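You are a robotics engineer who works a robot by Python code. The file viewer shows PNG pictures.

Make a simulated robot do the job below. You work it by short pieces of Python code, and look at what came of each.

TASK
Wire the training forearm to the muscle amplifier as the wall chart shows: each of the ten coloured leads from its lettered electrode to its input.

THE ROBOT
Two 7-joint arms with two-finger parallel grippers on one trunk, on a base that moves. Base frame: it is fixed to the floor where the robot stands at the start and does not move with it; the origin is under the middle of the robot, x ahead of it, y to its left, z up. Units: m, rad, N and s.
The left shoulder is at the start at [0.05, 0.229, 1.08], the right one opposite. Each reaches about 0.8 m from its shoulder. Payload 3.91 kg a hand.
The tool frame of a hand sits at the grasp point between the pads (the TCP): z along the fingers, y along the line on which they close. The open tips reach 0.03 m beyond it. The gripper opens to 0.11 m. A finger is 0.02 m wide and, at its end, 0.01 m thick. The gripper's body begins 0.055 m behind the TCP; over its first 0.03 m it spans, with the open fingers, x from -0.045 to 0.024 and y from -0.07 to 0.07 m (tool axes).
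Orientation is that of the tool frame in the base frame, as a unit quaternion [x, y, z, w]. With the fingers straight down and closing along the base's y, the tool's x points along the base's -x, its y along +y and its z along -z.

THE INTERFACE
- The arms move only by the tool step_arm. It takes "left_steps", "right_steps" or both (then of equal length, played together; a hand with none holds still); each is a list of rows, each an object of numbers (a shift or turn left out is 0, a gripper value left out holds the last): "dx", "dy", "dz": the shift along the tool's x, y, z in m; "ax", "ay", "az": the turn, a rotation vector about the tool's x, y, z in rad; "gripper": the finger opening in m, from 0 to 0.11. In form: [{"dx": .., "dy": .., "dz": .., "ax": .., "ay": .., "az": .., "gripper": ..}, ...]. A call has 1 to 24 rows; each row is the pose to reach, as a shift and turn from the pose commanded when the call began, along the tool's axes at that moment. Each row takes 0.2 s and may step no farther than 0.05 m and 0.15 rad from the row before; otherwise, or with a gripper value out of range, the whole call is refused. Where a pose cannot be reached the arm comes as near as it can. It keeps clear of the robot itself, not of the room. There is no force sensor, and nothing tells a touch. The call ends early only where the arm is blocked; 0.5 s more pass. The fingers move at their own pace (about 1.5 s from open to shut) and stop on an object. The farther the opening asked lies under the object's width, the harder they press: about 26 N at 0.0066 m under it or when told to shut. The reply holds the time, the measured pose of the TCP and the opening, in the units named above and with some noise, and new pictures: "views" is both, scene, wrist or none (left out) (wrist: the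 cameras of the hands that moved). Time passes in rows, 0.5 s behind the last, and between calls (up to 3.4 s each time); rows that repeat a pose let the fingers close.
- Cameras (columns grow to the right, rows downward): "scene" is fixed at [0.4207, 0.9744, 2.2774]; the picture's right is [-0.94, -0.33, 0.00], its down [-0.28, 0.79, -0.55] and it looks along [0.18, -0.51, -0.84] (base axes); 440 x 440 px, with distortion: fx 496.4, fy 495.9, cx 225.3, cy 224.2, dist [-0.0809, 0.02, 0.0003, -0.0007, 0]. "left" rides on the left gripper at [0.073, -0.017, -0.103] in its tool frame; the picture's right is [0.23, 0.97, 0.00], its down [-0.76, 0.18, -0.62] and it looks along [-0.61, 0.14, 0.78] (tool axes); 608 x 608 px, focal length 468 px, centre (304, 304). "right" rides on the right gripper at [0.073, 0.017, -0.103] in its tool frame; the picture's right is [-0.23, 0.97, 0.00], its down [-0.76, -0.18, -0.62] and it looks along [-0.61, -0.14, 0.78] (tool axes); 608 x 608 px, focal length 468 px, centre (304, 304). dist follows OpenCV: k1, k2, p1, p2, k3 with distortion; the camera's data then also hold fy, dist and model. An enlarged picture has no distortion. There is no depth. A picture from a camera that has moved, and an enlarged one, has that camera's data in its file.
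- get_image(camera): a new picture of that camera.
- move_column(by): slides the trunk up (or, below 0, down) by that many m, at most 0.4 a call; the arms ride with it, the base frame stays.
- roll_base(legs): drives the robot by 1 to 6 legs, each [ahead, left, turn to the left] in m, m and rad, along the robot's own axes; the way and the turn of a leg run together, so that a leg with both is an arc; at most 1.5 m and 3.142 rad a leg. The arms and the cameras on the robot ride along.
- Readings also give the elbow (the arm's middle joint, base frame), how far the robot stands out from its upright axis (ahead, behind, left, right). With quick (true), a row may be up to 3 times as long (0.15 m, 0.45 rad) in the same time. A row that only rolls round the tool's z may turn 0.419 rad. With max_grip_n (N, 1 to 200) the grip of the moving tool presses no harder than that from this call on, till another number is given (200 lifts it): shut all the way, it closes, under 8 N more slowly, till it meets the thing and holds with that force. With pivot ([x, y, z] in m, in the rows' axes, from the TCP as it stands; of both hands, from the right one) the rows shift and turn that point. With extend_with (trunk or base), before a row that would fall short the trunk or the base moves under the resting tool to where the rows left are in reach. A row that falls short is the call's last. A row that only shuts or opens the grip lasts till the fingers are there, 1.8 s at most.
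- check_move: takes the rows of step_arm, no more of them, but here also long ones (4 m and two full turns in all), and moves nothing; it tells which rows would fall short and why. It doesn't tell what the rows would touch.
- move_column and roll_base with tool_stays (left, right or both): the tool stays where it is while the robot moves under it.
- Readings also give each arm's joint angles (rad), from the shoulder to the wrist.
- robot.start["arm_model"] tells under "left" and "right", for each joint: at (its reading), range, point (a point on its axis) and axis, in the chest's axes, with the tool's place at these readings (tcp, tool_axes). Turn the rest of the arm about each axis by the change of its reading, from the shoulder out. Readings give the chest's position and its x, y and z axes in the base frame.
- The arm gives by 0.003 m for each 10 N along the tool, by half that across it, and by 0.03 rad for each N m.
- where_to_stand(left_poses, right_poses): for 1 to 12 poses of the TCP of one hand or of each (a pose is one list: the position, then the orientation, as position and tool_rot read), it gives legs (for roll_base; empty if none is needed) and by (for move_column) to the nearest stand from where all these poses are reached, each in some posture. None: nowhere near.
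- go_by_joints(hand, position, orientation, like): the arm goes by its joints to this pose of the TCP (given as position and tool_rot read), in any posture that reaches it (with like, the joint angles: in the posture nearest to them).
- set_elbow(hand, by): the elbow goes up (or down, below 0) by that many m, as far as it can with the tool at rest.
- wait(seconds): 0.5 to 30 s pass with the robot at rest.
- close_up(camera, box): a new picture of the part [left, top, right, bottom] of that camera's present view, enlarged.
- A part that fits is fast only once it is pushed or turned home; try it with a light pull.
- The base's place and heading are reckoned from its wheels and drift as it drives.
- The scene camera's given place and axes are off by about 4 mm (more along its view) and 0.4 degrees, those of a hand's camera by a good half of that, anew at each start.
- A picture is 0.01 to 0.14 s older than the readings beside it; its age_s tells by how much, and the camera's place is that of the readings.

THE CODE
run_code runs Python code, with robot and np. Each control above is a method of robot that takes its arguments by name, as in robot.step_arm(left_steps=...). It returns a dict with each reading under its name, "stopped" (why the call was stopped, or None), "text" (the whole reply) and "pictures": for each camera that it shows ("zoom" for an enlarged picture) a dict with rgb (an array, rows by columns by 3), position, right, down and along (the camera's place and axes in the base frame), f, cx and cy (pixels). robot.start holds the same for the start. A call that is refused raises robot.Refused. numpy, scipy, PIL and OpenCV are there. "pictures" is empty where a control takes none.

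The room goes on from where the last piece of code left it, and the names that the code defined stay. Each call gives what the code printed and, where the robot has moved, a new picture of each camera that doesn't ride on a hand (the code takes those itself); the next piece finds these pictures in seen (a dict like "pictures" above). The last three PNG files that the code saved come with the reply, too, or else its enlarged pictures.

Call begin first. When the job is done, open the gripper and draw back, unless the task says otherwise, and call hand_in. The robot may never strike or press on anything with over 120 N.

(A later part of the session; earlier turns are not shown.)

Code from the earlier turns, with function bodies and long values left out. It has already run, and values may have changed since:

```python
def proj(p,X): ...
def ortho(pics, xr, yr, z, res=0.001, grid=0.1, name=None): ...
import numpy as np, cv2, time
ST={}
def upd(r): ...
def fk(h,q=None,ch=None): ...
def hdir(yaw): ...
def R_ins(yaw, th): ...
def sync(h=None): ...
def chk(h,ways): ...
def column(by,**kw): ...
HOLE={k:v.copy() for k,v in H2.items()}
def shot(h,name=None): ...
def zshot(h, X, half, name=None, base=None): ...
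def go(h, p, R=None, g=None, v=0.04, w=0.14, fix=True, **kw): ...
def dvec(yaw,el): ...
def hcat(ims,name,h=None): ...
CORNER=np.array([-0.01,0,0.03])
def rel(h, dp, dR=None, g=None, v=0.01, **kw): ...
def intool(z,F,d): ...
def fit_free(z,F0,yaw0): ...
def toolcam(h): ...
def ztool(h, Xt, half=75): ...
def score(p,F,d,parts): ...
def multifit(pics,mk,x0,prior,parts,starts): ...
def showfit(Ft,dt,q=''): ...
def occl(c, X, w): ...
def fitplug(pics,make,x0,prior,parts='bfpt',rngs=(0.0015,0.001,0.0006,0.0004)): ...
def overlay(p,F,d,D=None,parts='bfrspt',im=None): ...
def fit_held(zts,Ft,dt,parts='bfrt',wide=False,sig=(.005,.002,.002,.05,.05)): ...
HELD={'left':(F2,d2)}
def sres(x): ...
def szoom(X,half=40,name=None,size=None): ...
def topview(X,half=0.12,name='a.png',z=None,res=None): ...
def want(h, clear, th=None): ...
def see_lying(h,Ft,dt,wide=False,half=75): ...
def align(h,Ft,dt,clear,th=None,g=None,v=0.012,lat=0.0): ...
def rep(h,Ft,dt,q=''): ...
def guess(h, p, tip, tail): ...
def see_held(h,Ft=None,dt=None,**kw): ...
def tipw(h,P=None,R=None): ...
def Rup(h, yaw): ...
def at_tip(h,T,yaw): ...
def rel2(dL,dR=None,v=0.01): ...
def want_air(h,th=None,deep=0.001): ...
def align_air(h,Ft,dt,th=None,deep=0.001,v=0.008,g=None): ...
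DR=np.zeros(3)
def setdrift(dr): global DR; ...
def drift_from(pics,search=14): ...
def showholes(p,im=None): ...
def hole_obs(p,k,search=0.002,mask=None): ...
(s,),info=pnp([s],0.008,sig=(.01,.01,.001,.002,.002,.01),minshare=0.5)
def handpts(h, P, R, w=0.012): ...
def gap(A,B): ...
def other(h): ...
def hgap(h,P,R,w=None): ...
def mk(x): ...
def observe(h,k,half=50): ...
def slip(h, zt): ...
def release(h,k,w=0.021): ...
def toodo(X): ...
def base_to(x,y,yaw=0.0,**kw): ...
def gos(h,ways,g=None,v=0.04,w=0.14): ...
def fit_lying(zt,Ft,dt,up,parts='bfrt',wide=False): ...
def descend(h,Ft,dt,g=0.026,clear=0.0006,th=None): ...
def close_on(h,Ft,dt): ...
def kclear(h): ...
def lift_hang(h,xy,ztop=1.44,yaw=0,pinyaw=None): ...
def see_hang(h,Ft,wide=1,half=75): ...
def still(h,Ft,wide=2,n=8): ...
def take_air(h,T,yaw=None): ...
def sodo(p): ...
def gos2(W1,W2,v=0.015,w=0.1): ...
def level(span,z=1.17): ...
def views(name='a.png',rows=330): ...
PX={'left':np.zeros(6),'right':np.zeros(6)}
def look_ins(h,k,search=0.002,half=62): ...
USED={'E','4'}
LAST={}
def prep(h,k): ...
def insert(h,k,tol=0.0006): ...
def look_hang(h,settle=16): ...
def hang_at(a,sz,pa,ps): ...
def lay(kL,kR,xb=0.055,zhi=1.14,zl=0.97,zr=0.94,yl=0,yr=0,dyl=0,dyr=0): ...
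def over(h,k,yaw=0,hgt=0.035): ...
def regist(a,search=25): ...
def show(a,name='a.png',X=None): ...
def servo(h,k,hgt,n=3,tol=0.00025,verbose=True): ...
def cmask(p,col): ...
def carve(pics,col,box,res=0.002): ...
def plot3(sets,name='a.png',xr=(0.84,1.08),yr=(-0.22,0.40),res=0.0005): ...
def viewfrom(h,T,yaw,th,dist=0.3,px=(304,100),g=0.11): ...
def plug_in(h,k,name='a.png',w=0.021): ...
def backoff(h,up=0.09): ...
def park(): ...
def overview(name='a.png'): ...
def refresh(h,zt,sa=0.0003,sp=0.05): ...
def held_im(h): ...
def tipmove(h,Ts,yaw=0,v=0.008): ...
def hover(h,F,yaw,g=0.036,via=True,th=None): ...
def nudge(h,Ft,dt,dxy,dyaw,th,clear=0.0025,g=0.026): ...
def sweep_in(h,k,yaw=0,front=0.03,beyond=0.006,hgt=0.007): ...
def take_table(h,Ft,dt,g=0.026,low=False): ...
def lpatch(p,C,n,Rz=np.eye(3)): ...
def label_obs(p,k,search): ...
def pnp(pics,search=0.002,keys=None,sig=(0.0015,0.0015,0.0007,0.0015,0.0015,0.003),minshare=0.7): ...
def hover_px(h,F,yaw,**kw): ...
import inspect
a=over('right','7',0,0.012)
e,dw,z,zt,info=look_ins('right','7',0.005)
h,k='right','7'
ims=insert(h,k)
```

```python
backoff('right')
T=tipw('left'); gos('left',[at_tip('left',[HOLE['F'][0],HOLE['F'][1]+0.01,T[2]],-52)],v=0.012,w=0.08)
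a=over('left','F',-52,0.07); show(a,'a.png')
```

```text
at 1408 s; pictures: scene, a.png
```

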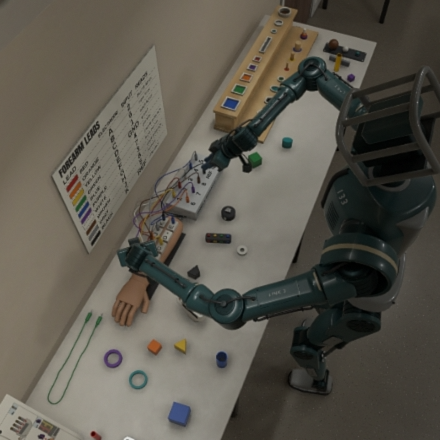

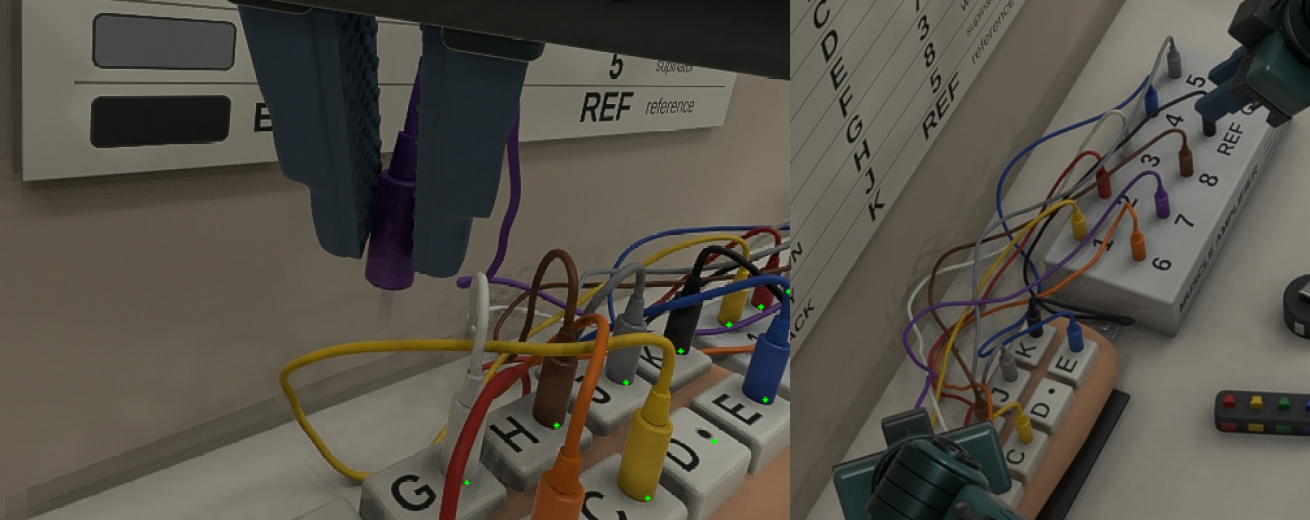

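```python
H=HOLE['F']; d=hdir(-52)
tipmove('left',[H-0.03*d+[0,0,0.07],H-0.03*d+[0,0,0.02]],-52,v=0.008)
a=shot('left'); show(a,'a.png')
```

```text
at 1411 s; pictures: scene, a.png
```

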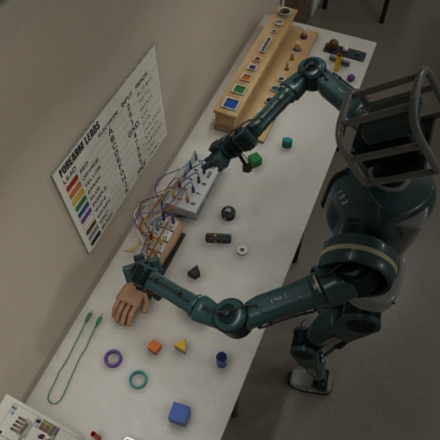

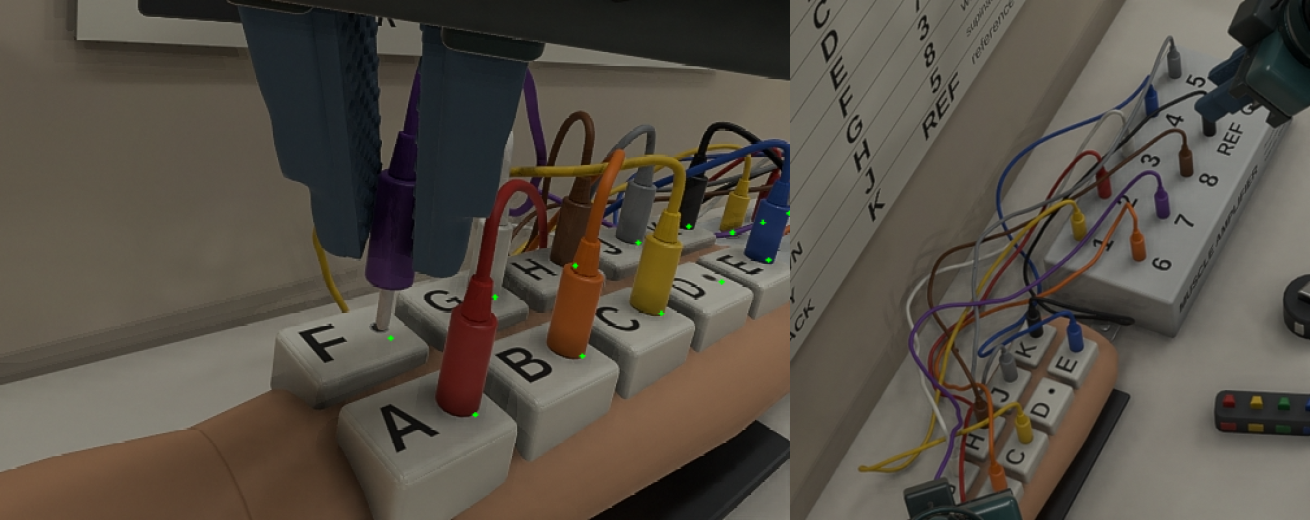

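```python
tipmove('left',[H-0.004*d+[0,0,0.022]],-52,v=0.006)
a=shot('left'); regist(a,22); show(a,'a.png')
```

```text
drift [ 0.013  -0.0165 -0.0059] ['F'] rms 0.01
at 1412 s; pictures: scene, a.png
```

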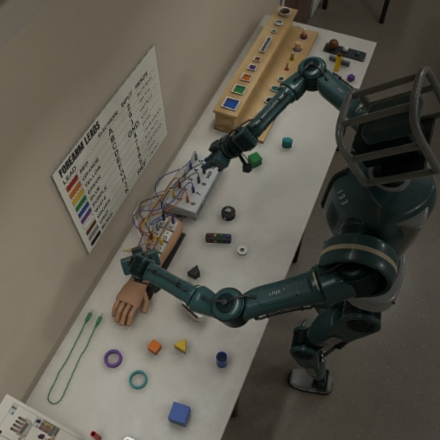

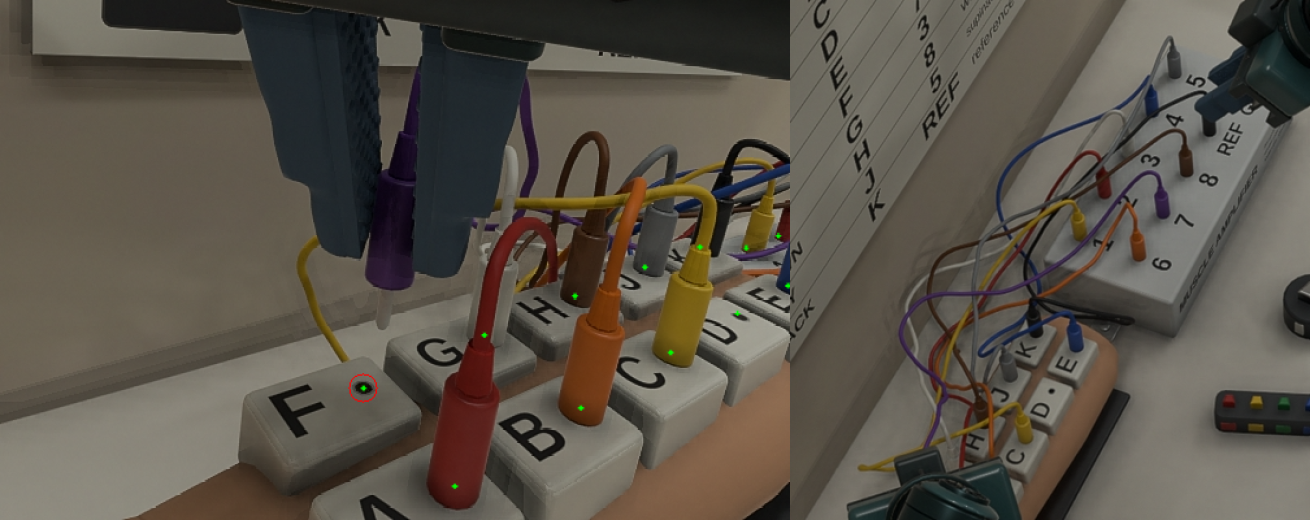

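```python
look_ins0=look_ins
def look_ins(h,k,search=0.002,half=62):
    r=look_ins0(h,k,search,half)
    if not r[4] and search<0.004: r=look_ins0(h,k,0.005,half)
    return r
a=over('left','F',-52,0.012); regist(a,12)
plug_in('left','F',w=0.018)
```

```text
drift [ 0.0127 -0.0173 -0.0059] ['F'] rms 0.0
[ 2.47 -1.02 11.99] {'seen': ['D', 'F', "f'", 'Fz'], 'x': array([ 0.36, -1.96, -1.21, -0.89,  1.02,  9.97]), 'rms': 0.45}
left refresh ax 0.24 lat -0.07 side -0.32 pivot -0.41 {'inl': 1.0, 'med': 0.03, 'n': 31}
F start [-0.6 -0.5  2.5] | -3.0>-2.3 (0.1,-0.9) n2 s-0.0 | -8.0>-5.7 (0.9,-1.0) n2 s-0.1 | -13.0>-8.9 (0.9,-1.0) n2 s-0.1 | -16.0>-10.5 (-0.1,-2.7) n0 s-0.1 | -19.0>-15.3 (1.7,-1.2) n0 s-0.2 | -20.6>-16.9 (-0.1,-2.4) n0 s-0.1 | -22.2>-16.9 (-0.1,-2.3) n0 s-0.2 | pull -15.5
Traceback (most recent call last):
  File "code158", line 7, in <module>
    plug_in('left','F',w=0.018)
    ~~~~~~~^^^^^^^^^^^^^^^^^^^^
  File "code91", line 3, in plug_in
    i0=prep(h,k); ims=insert(h,k); ims.append(release(h,k,w)); USED.add(k); hcat([i0]+ims[1:],name,330)
                      ~~~~~~^^^^^
  File "code79", line 20, in insert
    if e[2]>seat+0.0009: hcat(ims,'a.png',450); raise RuntimeError('came up under pull')
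                                                ^^^^^^^^^^^^^^^^^^^^^^^^^^^^^^^^^^^^^^^^
RuntimeError: came up under pull
at 1421 s; pictures: scene, a.png
```

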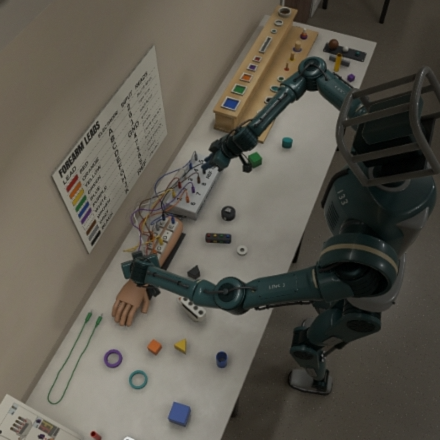

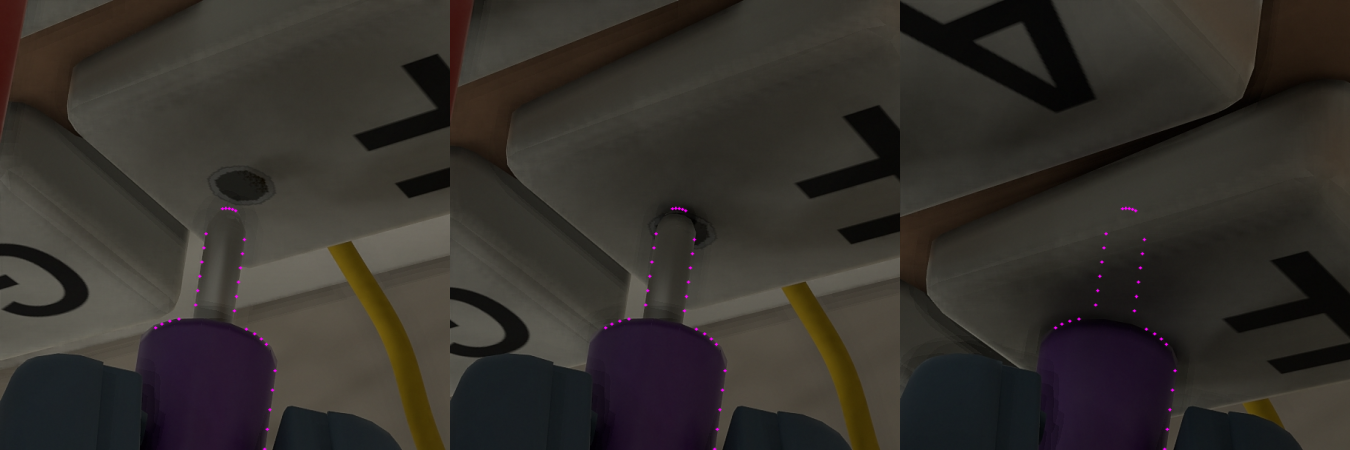

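```python
def pushpull(h,k,push=0.004,pull=0.0015):
    F,d=HELD[h]; out=[]
    def im():
        z,zt=ztool(h,F+0.012*d,62); return z['rgb']
    i0=im(); rel(h,[0,0,-push],v=0.002); i1=im(); rel(h,[0,0,push+pull],v=0.002); i2=im(); rel(h,[0,0,-pull],v=0.002); i3=im()
    g=lambda i:cv2.GaussianBlur(cv2.cvtColor(i,cv2.COLOR_RGB2GRAY).astype(np.float32),(0,0),1.5)[:330]
    win=cv2.createHanningWindow((608,330),cv2.CV_32F)
    for n,i in(('push',i1),('pull',i2),('rest',i3)): print(n,np.round(cv2.phaseCorrelate(g(i0),g(i),win)[0],1))
    hcat([i0,i1,i2,i3],'a.png',400)
pushpull('left','F')
```

```text
push [0.  1.5]
pull [ 0.3 -0.6]
rest [ 0.3 -0.7]
at 1423 s; pictures: scene, a.png
```

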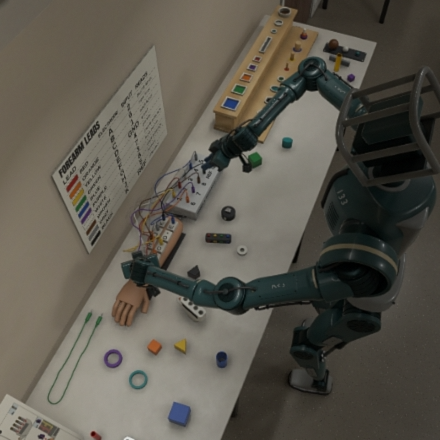

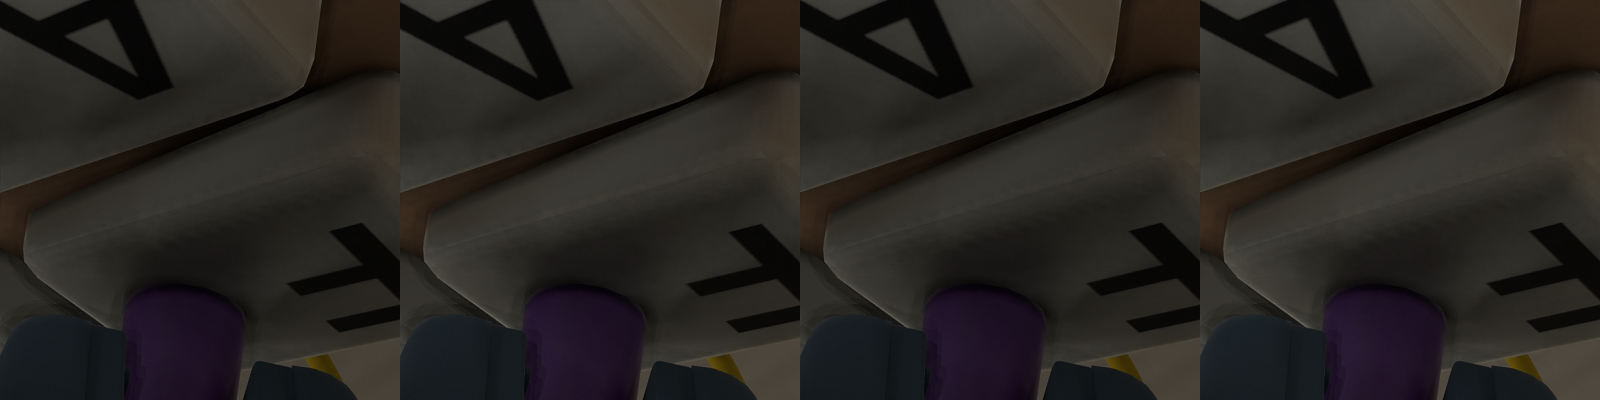

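```python
im=release('left','F',0.018); USED.add('F'); backoff('left'); park()
p=szoom([0.93,0.12,0.85],70,None,608); hcat([im,p['rgb']],'a.png',608)
topview([0.9,0.66],0.27,'b.png')
```

```text
at 1434 s; pictures: scene, a.png, b.png
```

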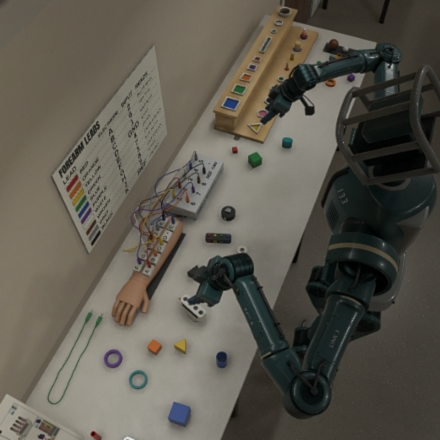

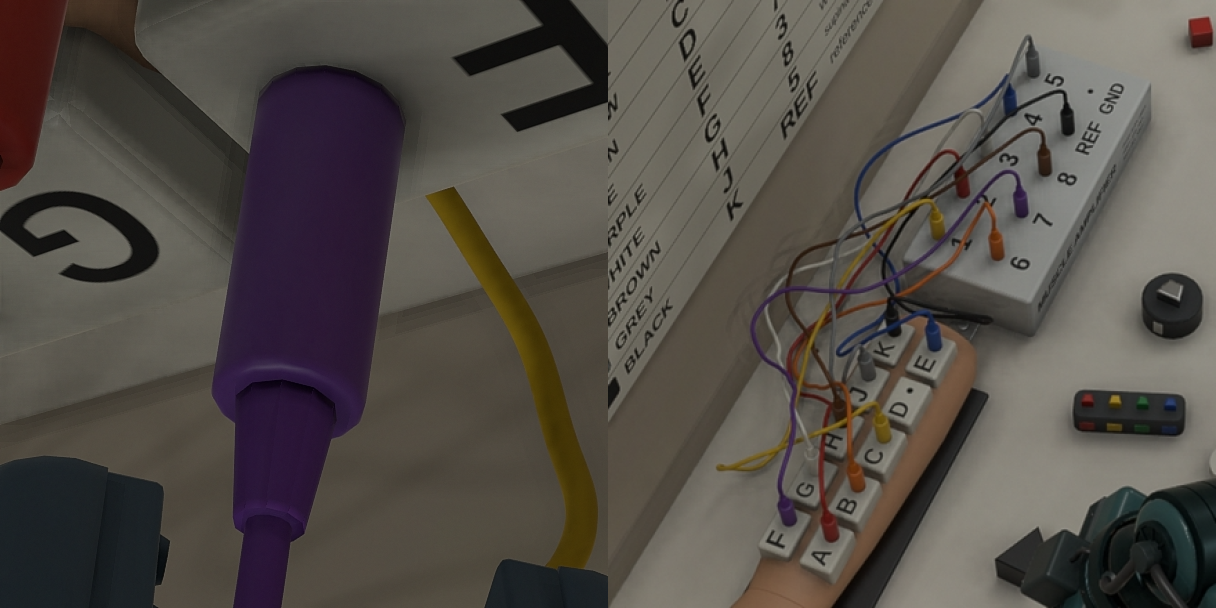

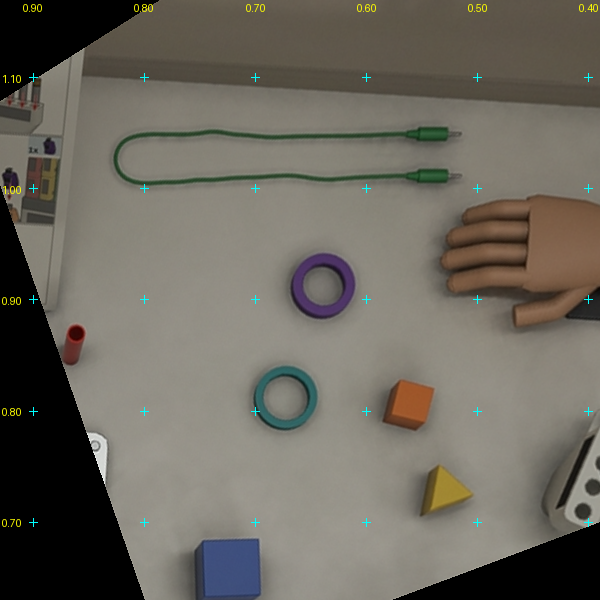

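```python
m=robot.start['arm_model']['left']; print(m)
print(CORNER,DR,toodo([1.013,0.818,0.762]))
szoom([0.92,0.8,0.8],50,'a.png',800)
```

```text
{'at': [1.87605, 0.73496, -1.22679, 1.86244, -1.16221, 2.00992, -1.88094], 'range': [[-1.15192, 2.96706], [-0.40143, 2.56563], [-2.56563, 2.56563], [0.03491, 2.51327], [-2.86234, 2.86234], [-2.00713, 2.00713], [-3.00197, 3.00197]], 'point': [[0.05, 0.1646, 0.0], [0.05, 0.229, 0.0], [0.1158, 0.2914, 0.0207], [0.2794, 0.4229, 0.0793], [0.3223, 0.349, 0.1274], [0.3786, 0.1732, 0.2143], [0.3787, 0.1732, 0.1593]], 'axis': [[0.0, -1.0, 0.0], [-0.3005, 0.0, 0.9538], [-0.7076, -0.6705, -0.223], [0.4986, -0.2503, -0.8299], [-0.2761, 0.8617, -0.4257], [0.9522, 0.3056, 0.0012], [-0.0013, 0.0002, 1.0]], 'slides': [False, False, False, False, False, False, False], 'tcp': [0.3789, 0.1732, 0.0243], 'tool_axes': [[-1.0, -0.0004, -0.0013], [-0.0004, 1.0, -0.0002], [0.0013, -0.0002, -1.0]]}
[-0.01  0.    0.03] [ 0.0127 -0.0173 -0.0059] [1.0299 0.8002 0.762 ]
at 1434 s; pictures: a.png
```

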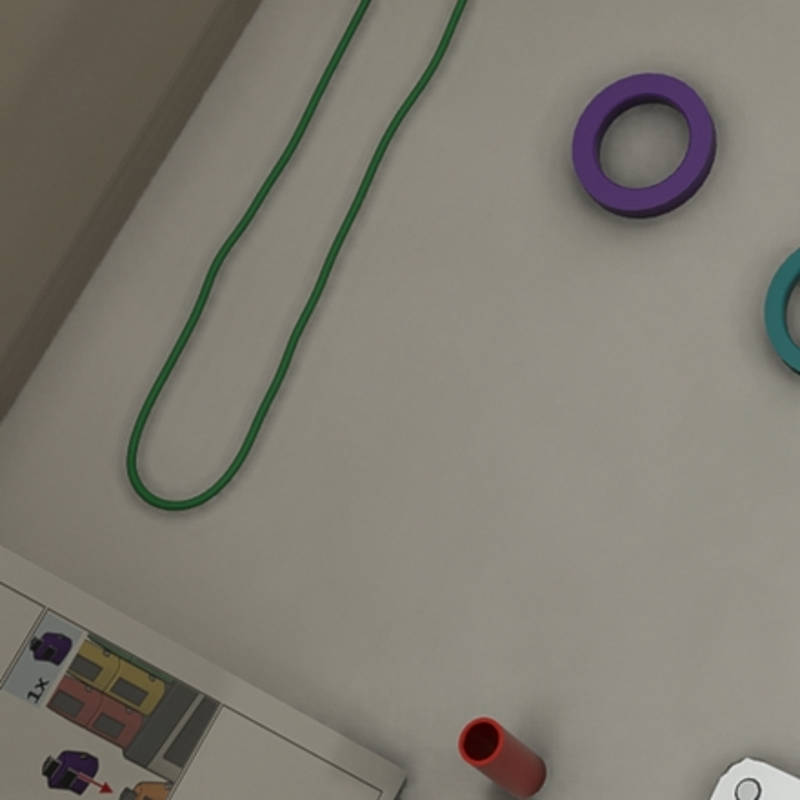

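```python
base_to(0.12,0.15)
print(chk('left',[([0.36,0.68,1.14],R_ins(70,12))]))
go('left',[0.36,0.68,1.14],R_ins(70,12),g=0.11); upd(robot.wait(seconds=0.6)); a=shot('left')
im=a['rgb'].copy()
for x in (0.1,0.3,0.5):
    for y in (0.9,1.1,1.3,1.5):
        u,v=proj(a,[x,y,0])[0]; cv2.circle(im,(int(u),int(v)),3,(0,255,0),-1); cv2.putText(im,'%.1f,%.1f'%(x,y),(int(u),int(v)),0,0.4,(255,255,0))
hcat([im],'a.png',800); print(robot.start['stands out'],ST['stands out'])
```

```text
every row is in reach
[0.424, 0.295, 0.491, 0.462] [0.42, 0.295, 0.575, 0.6]
at 1439 s; pictures: scene, a.png
```

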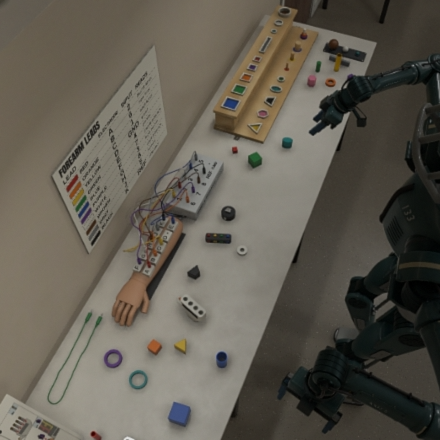

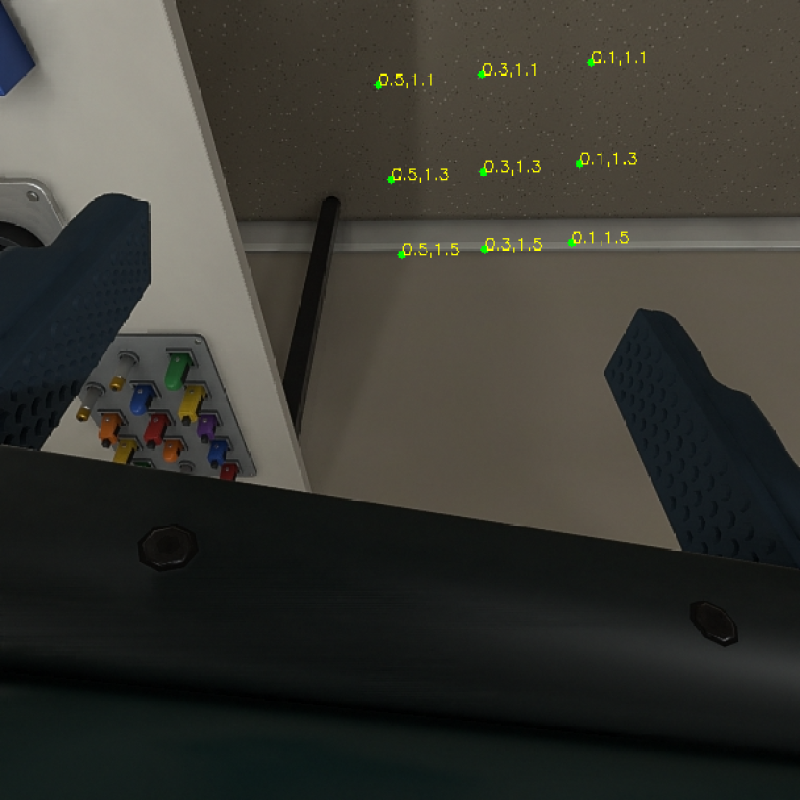

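```python
park(); column(1.10-ST['chest position'][2]); print(ST['chest position'],ST['robot x, y, heading'],ST['left_position'])
p=szoom([0.35,0.25,0.4],90)
ortho([p],[0.1,0.7],[-0.1,0.65],0.4,res=0.001,grid=0.1,name='a.png')
```

```text
[0.1206, 0.1494, 1.1018] [0.1216, 0.1527, 0.005] [0.5231, 0.4822, 0.9827]
at 1445 s; pictures: scene, a.png
```

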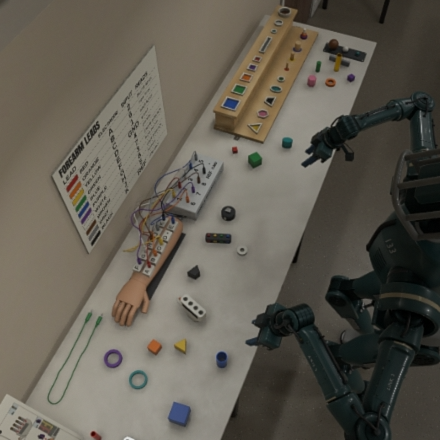

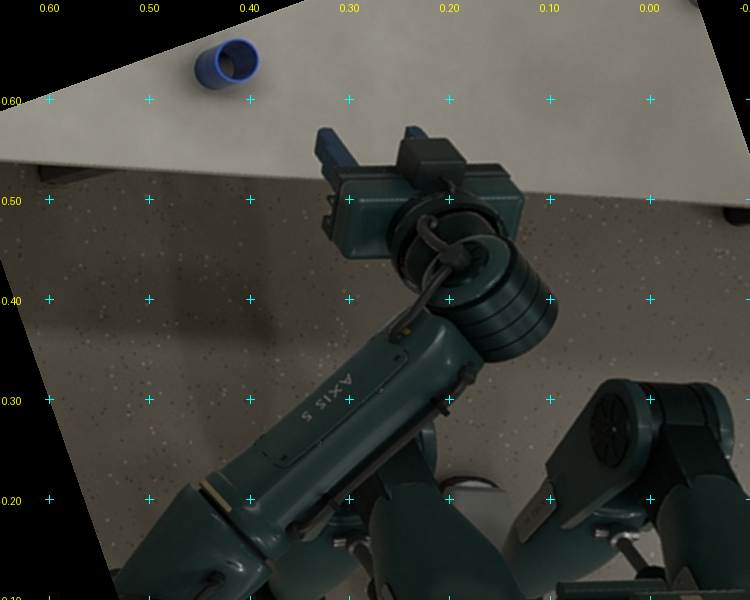

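```python
park(); print(ST['chest position'])
base_to(0.12,0.50); base_to(0.285,0.50); print(ST['robot x, y, heading'],ST['stopped'],ST['stands out'])
p=szoom([1.02,0.8,0.7625],22)
ortho([p],[0.97,1.09],[0.74,0.86],0.7625,res=0.0002,grid=0.02,name='a.png')
C2=np.array([0.01,0,0.03])
G=toodo([1.016,0.821,0.7625])
for yaw in (15,30):
  for th in (36,42):
    R=R_ins(yaw,th); P=G-R@C2; print(yaw,th,np.round(hgap('left',P,R,0.02),3),chk('left',[(P+[-0.1,0,0.15],R),(P+[0,0,0.05],R),(P,R)])[:150])
```

```text
[0.12, 0.1491, 1.1009]
STOPPED: stopped in leg 1: the robot was blocked (the scanner: something stands in the base's way); the commanded pose is now the measured one
[0.2576, 0.4978, 0.0] stopped in leg 1: the robot was blocked (the scanner: something stands in the base's way); the commanded pose is now the measured one [0.426, 0.295, 0.589, 0.588]
15 36 0.579 left hand would fall short: row 2, 3 (row 2: the arm is stretched; short by 0.012 m and 0.0 rad; no clear posture reaches the last pose from here; it 
15 42 0.571 left hand would fall short: row 3 (row 3: the arm is stretched; short by 0.023 m and 0.0 rad; the last pose is in reach with the trunk moved by -0.05 
30 36 0.558 left hand would fall short: row 2, 3 (row 2: the arm is stretched; short by 0.026 m and 0.0 rad; no clear posture reaches the last pose from here; it 
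30 42 0.547 left hand would fall short: row 2, 3 (row 2: the arm is stretched; short by 0.009 m and 0.0 rad; the last pose is in reach with the trunk moved by -0.
at 1457 s; pictures: scene, a.png
```

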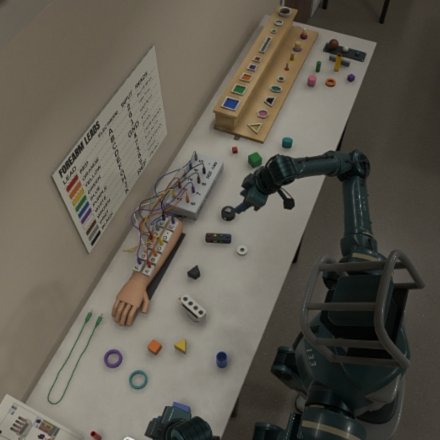

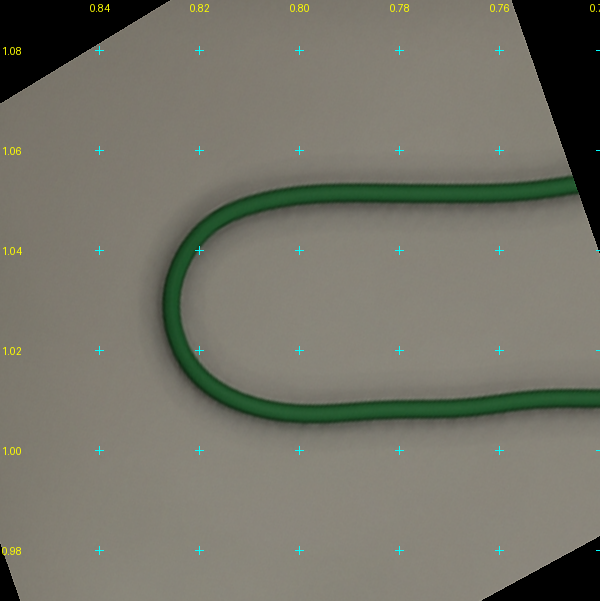

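```python
base_to(0.12,0.50)
bx,by,bh=ST['robot x, y, heading']
go('left',[bx+0.42,by+0.20,1.10],R_ins(0,35))
upd(robot.set_elbow(hand='left',by=-0.15)); sync('left')
print(ST['stands out'],ST['left_elbow'],ST['left_joint angles'],ST['right_joint angles'],ST['chest position'])
hcat([shot('left')['rgb']],'a.png',400)
```

```text
[0.445, 0.295, 0.513, 0.588] [0.3896, 0.9426, 1.0831] [1.414, 0.801, -0.784, 2.239, 1.253, -2.005, 1.152] [2.124, 1.319, -1.445, 2.096, 1.651, -1.703, 0.787] [0.1195, 0.5008, 1.1042]
at 1461 s; pictures: scene, a.png
```

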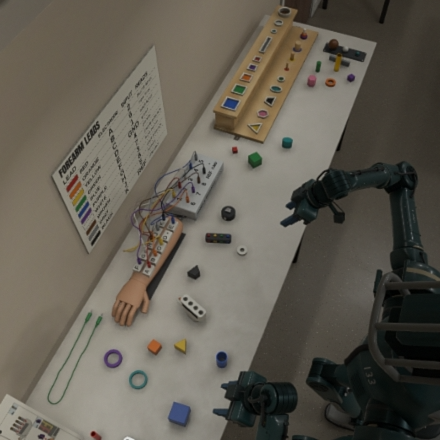

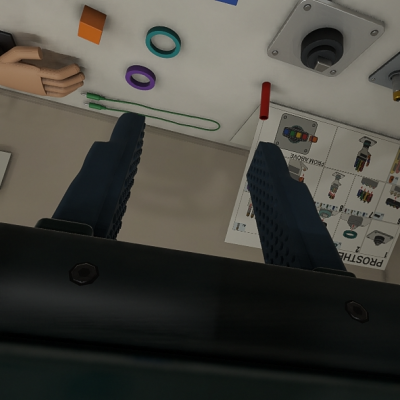

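```python
go('left',[bx+0.42,by+0.17,1.12],R_ins(0,60))
upd(robot.set_elbow(hand='left',by=-0.1)); sync('left'); print(ST['stands out'],ST['left_elbow'],ST['left_joint angles'])
assert ST['stands out'][2]<0.5
base_to(0.12,0.82); base_to(0.30,0.82); base_to(0.30,0.82,0.18)
print(ST['robot x, y, heading'],ST['stopped'],ST['stands out'],ST['chest position'])
G=toodo([1.014,0.818,0.7625])
for yaw in (35,45):
  for th in (36,42):
    R=R_ins(yaw,th); P=G-R@C2; print(yaw,th,chk('right',[(P+[-0.1,-0.05,0.15],R),(P+[0,0,0.05],R),(P,R)])[:250])
szoom([0.55,0.7,0.8],100,'a.png',700)
```

```text
[0.453, 0.295, 0.489, 0.588] [0.4108, 0.9211, 1.0499] [1.293, 0.695, -0.749, 2.452, 0.754, -2.0, 1.148]
[0.3002, 0.8205, 0.196] None [0.453, 0.295, 0.489, 0.588] [0.2958, 0.818, 1.1038]
35 36 every row is in reach
35 42 every row is in reach
45 36 every row is in reach
45 42 every row is in reach
at 1470 s; pictures: scene, a.png
```

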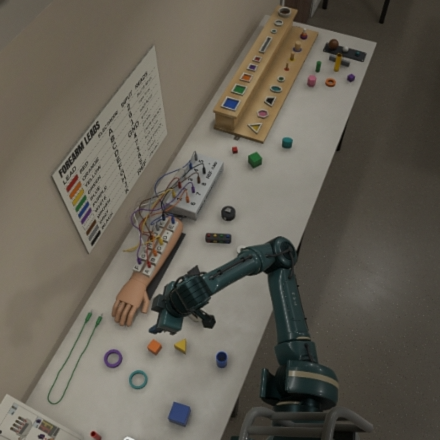

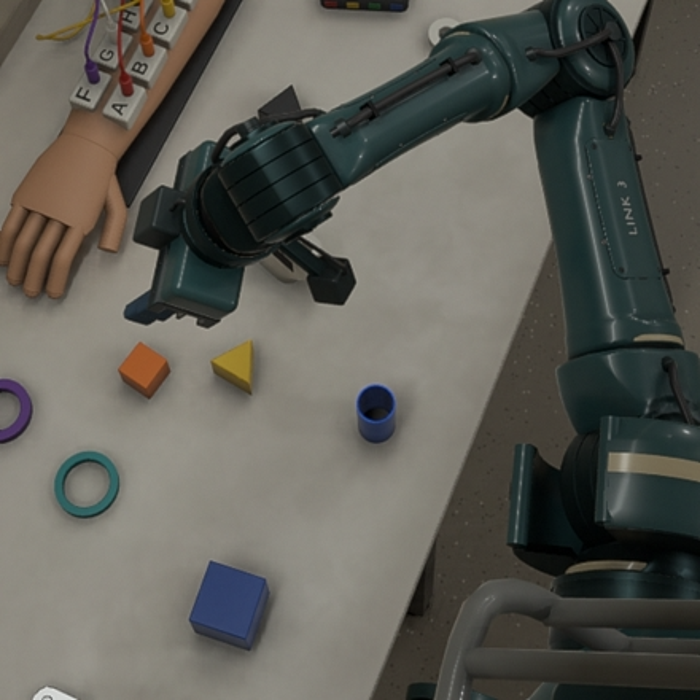

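```python
YAW,TG=45,40
R=R_ins(YAW,TG); Pg=G-R@C2
Rv=R_ins(YAW,18)
gos('right',[(Pg+[-0.1,-0.06,0.17],Rv),(Pg+[-0.06,-0.05,0.07],Rv)],g=0.08,v=0.025); upd(robot.wait(seconds=0.6))
a=shot('right'); im=a['rgb'].copy(); u,v=proj(a,G)[0]; cv2.circle(im,(int(u),int(v)),3,(255,0,255),-1)
z=zshot('right',G,110)
hcat([im,z['rgb']],'a.png',608)
ortho([a],[G[0]-0.06,G[0]+0.06],[G[1]-0.06,G[1]+0.06],0.7625,res=0.0002,grid=0.02,name='b.png'); print(G,ST['right_joint angles'],ST['right_elbow'])
```

```text
[1.0309 0.8002 0.7625] [1.506, 0.548, -1.653, 1.096, 1.59, -1.129, -0.047] [0.6863, 0.5137, 1.0814]
at 1475 s; pictures: scene, a.png, b.png
```

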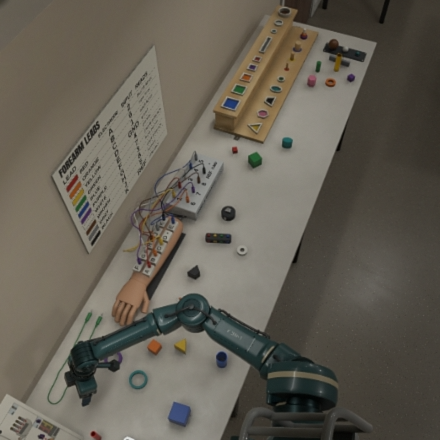

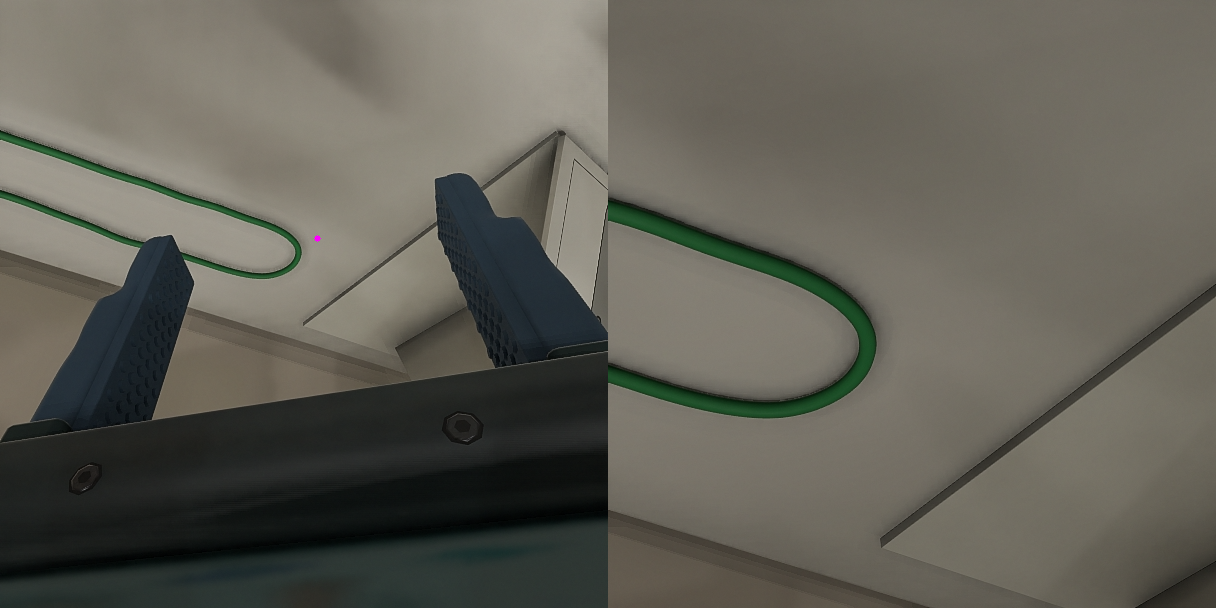

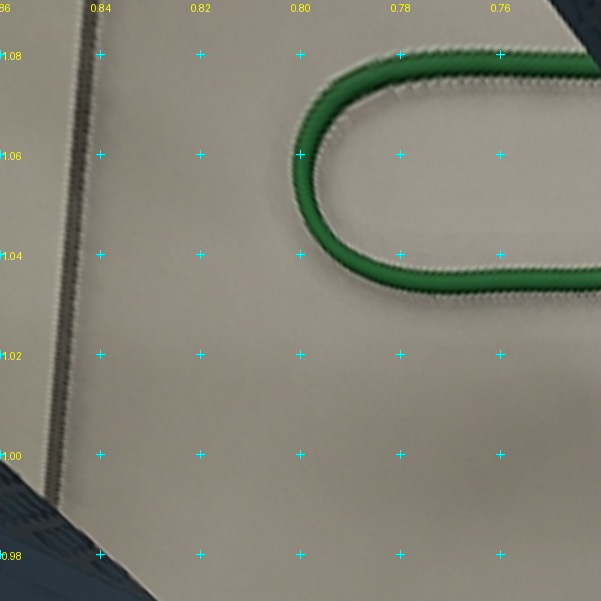

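```python
G=np.array([1.0405,0.7922,0.7610]); R=R_ins(YAW,TG); Pg=G-R@C2
hp=handpts('right',Pg,R,0.02); print(type(hp),np.shape(hp)); 
try:
    hp=np.asarray(hp); print(hp.max(0),hp.min(0))
except Exception as e: print(e)
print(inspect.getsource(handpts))
gos('right',[(Pg+[-0.03,-0.03,0.06],R),(Pg+[0,0,0.02],R)],g=0.022,v=0.012); upd(robot.wait(seconds=0.6))
a=shot('right'); z=zshot('right',G+[0,0,0.008],80); im=z['rgb'].copy()
for X in (G+[0,0,0.0018],):
    u,v=proj(z,X)[0]; cv2.circle(im,(int(u),int(v)),4,(255,0,255),-1)
s=szoom([0.97,0.78,0.82],45,None,608)
hcat([a['rgb'],im,s['rgb']],'a.png',608); print(ST['right_joint angles'],ST['right_elbow'])
```

```text
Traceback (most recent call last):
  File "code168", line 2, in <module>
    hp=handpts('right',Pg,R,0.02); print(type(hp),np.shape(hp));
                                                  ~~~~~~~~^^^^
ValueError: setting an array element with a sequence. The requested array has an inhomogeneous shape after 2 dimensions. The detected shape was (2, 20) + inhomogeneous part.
at 1475 s; pictures: none, as the robot has not moved
```

```python
pts,rad=handpts('right',Pg,R,0.02); pts=np.array(pts); rad=np.array(rad)
print('max y',(pts[:,1]+rad).max(),'max x',(pts[:,0]+rad).max()); print(np.c_[pts,rad][np.argsort(-(pts[:,1]+rad))[:4]])
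gos('right',[(Pg+[-0.03,-0.03,0.06],R),(Pg+[-0.005,-0.005,0.02],R)],g=0.022,v=0.012); upd(robot.wait(seconds=0.6))
def cabview(h,G):
    a=shot(h); z=zshot(h,G+[0,0,0.008],80); im=z['rgb'].copy()
    u,v=proj(z,G+[0,0,0.0018])[0]; cv2.circle(im,(int(u),int(v)),4,(255,0,255),-1)
    s=szoom([0.97,0.78,0.82],45,None,608); hcat([a['rgb'],im,s['rgb']],'a.png',608); return a,z
a,z=cabview('right',G); print(ST['right_joint angles'],ST['right_elbow'])
```

```text
max y 0.818001411662992 max x 1.066301411662992
[[1.0303 0.806  0.7736 0.012 ]
 [0.9614 0.7867 0.8479 0.028 ]
 [1.0225 0.7983 0.7866 0.012 ]
 [0.9501 0.7753 0.867  0.026 ]]
[1.271, 0.405, -1.475, 0.764, 1.63, -0.688, -0.36] [0.6841, 0.5525, 1.0255]
at 1477 s; pictures: scene, a.png
```

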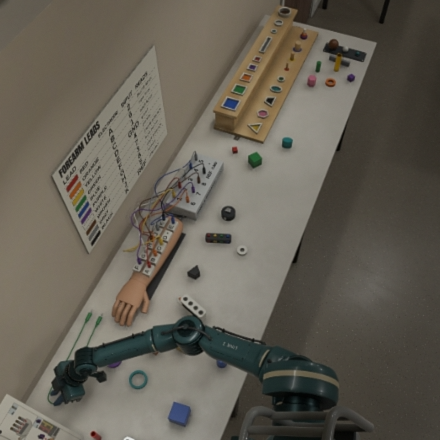

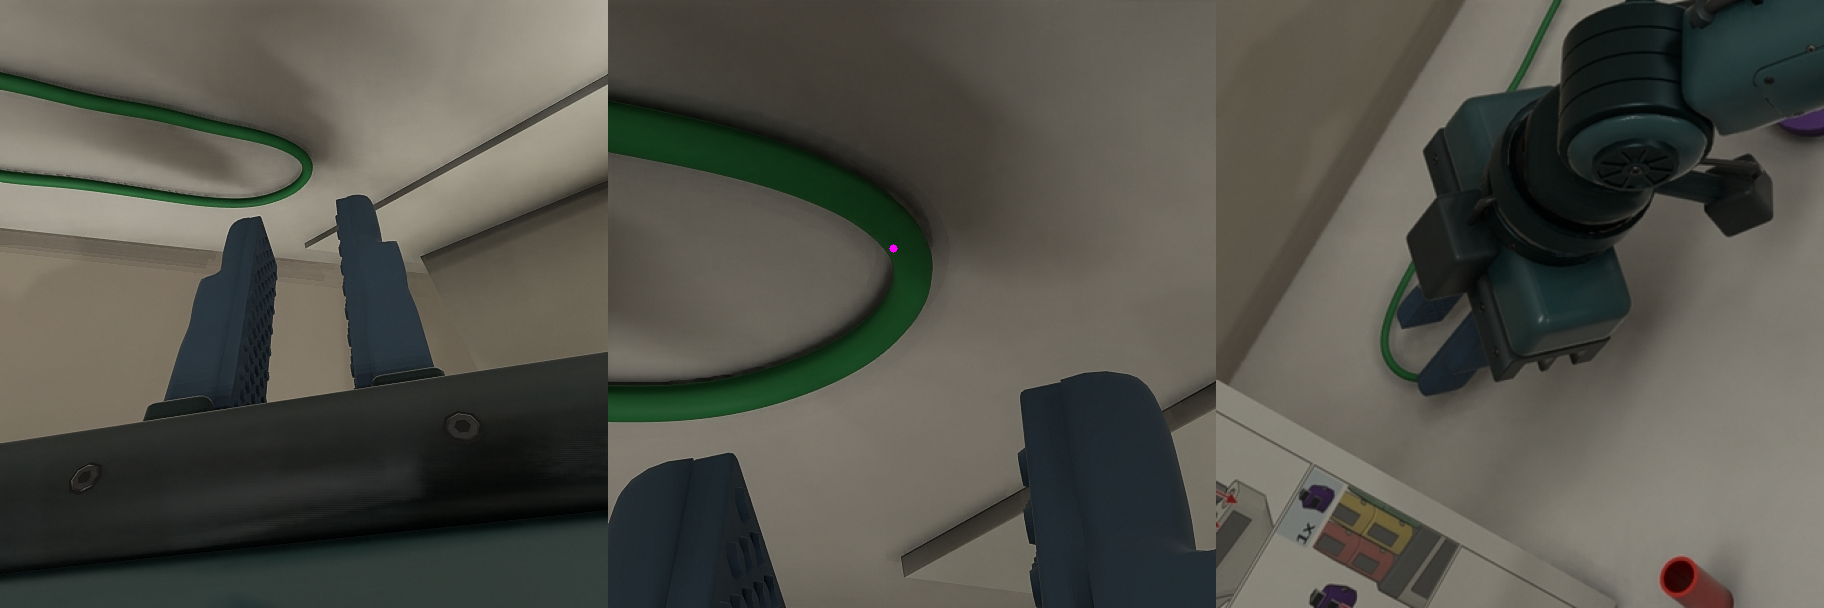

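```python
def greenrow(h):
    z=zshot(h,(110,170),100); im=z['rgb'].astype(float); g=im[...,1]-(im[...,0]+im[...,2])/2; m=np.clip(g-8,0,10)
    m=m[:,:300]; return (m.sum(1)*np.arange(608)).sum()/m.sum()
Pg=Pg+[-0.0007,0.0007,0]
go('right',Pg+[0,0,0.005],R,v=0.006); upd(robot.wait(seconds=0.5))
prev=greenrow('right'); 
def kc(h):
    P,R,_=fk(h); return ((P+R@C2)[2]-0.7610)*1000
print(prev,kc('right'))
for i in range(6):
    rel('right',[0,0,-0.0015]); g=greenrow('right'); print(round(g-prev,1),round(kc('right'),1))
    if abs(g-prev)<4: break
    prev=g
a,z=cabview('right',G)
```

```text
343.6730122406352 5.018318099689556
1.9 4.3
at 1479 s; pictures: scene, a.png
```

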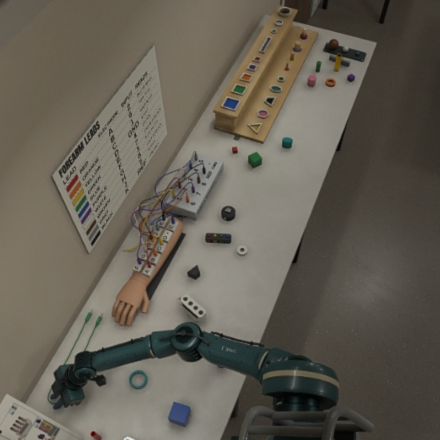

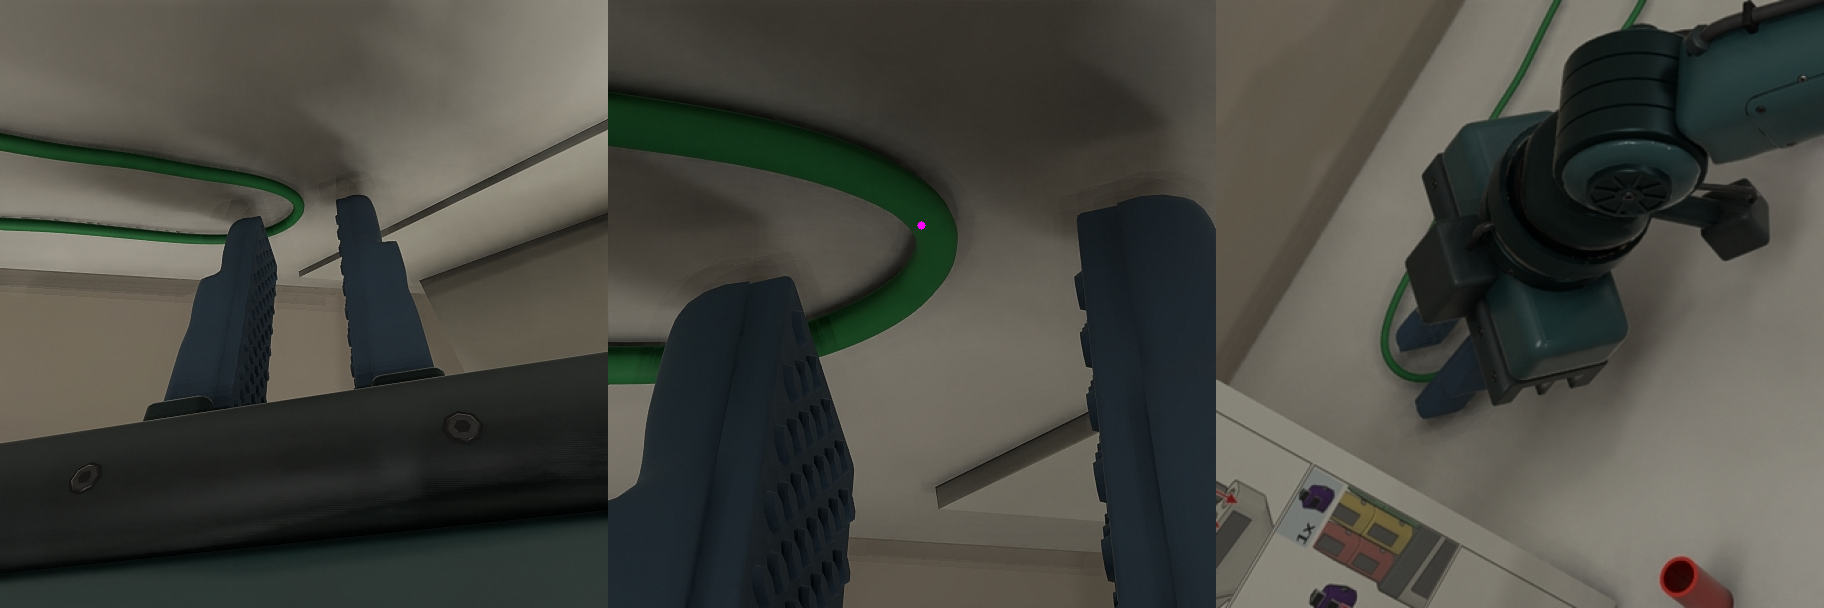

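```python
def greenrow(h):
    z=zshot(h,(110,165),51); im=z['rgb'].astype(float); g=im[...,1]-(im[...,0]+im[...,2])/2; m=np.clip(g-6,0,6)
    return (m.sum(1)*np.arange(608)).sum()/m.sum()
prev=greenrow('right'); print(prev,greenrow('right'),ST['chest position'],ST['right_position'])
for i in range(3):
    rel('right',[0,0,-0.0015]); g=greenrow('right'); print(round(g-prev,1),round(kc('right'),1),ST['chest position'],ST['right_position'])
    prev=g
a,z=cabview('right',G)
```

```text
264.5408336507514 264.5396438134909 [0.2973, 0.8174, 1.1086] [1.0298, 0.7857, 0.7932]
26.7 3.3 [0.2973, 0.8174, 1.1086] [1.0314, 0.7854, 0.7922]
48.7 1.2 [0.2973, 0.8174, 1.1086] [1.0312, 0.7854, 0.7906]
30.5 -0.8 [0.2972, 0.8174, 1.1086] [1.0313, 0.7869, 0.7895]
at 1481 s; pictures: scene, a.png
```

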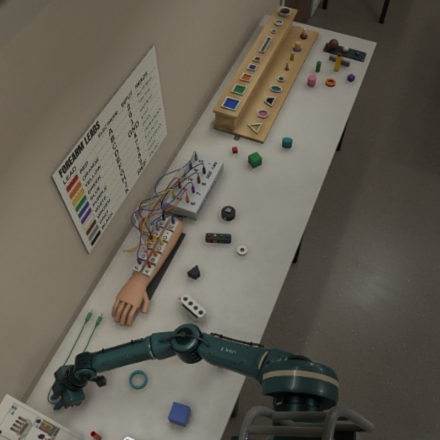

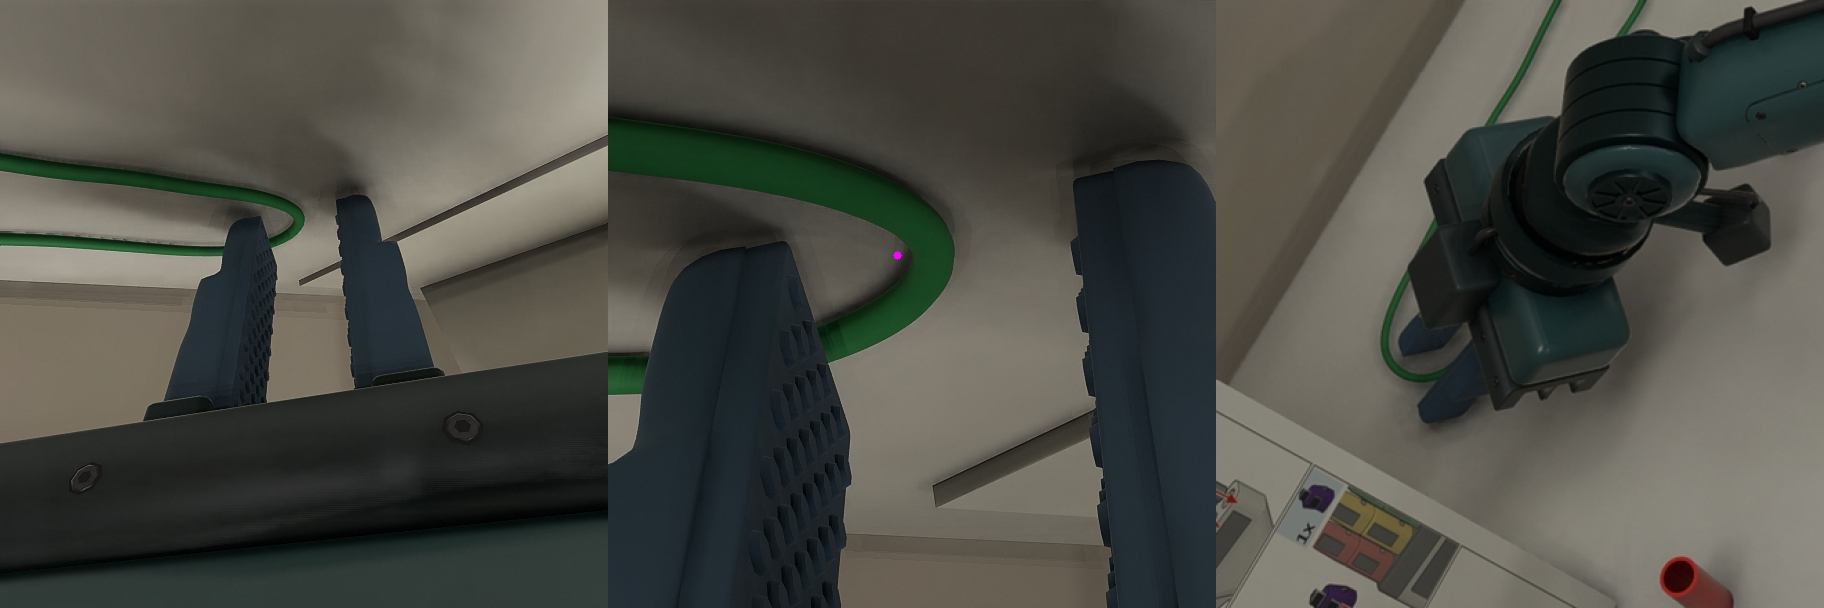

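```python
small=0
for i in range(4):
    rel('right',[0,0,-0.0013]); g=greenrow('right'); print(round(g-prev,1),round(kc('right'),1)); dd=g-prev; prev=g
    if dd<9: break
a,z=cabview('right',G)
```

```text
3.6 -0.3
at 1481 s; pictures: scene, a.png
```

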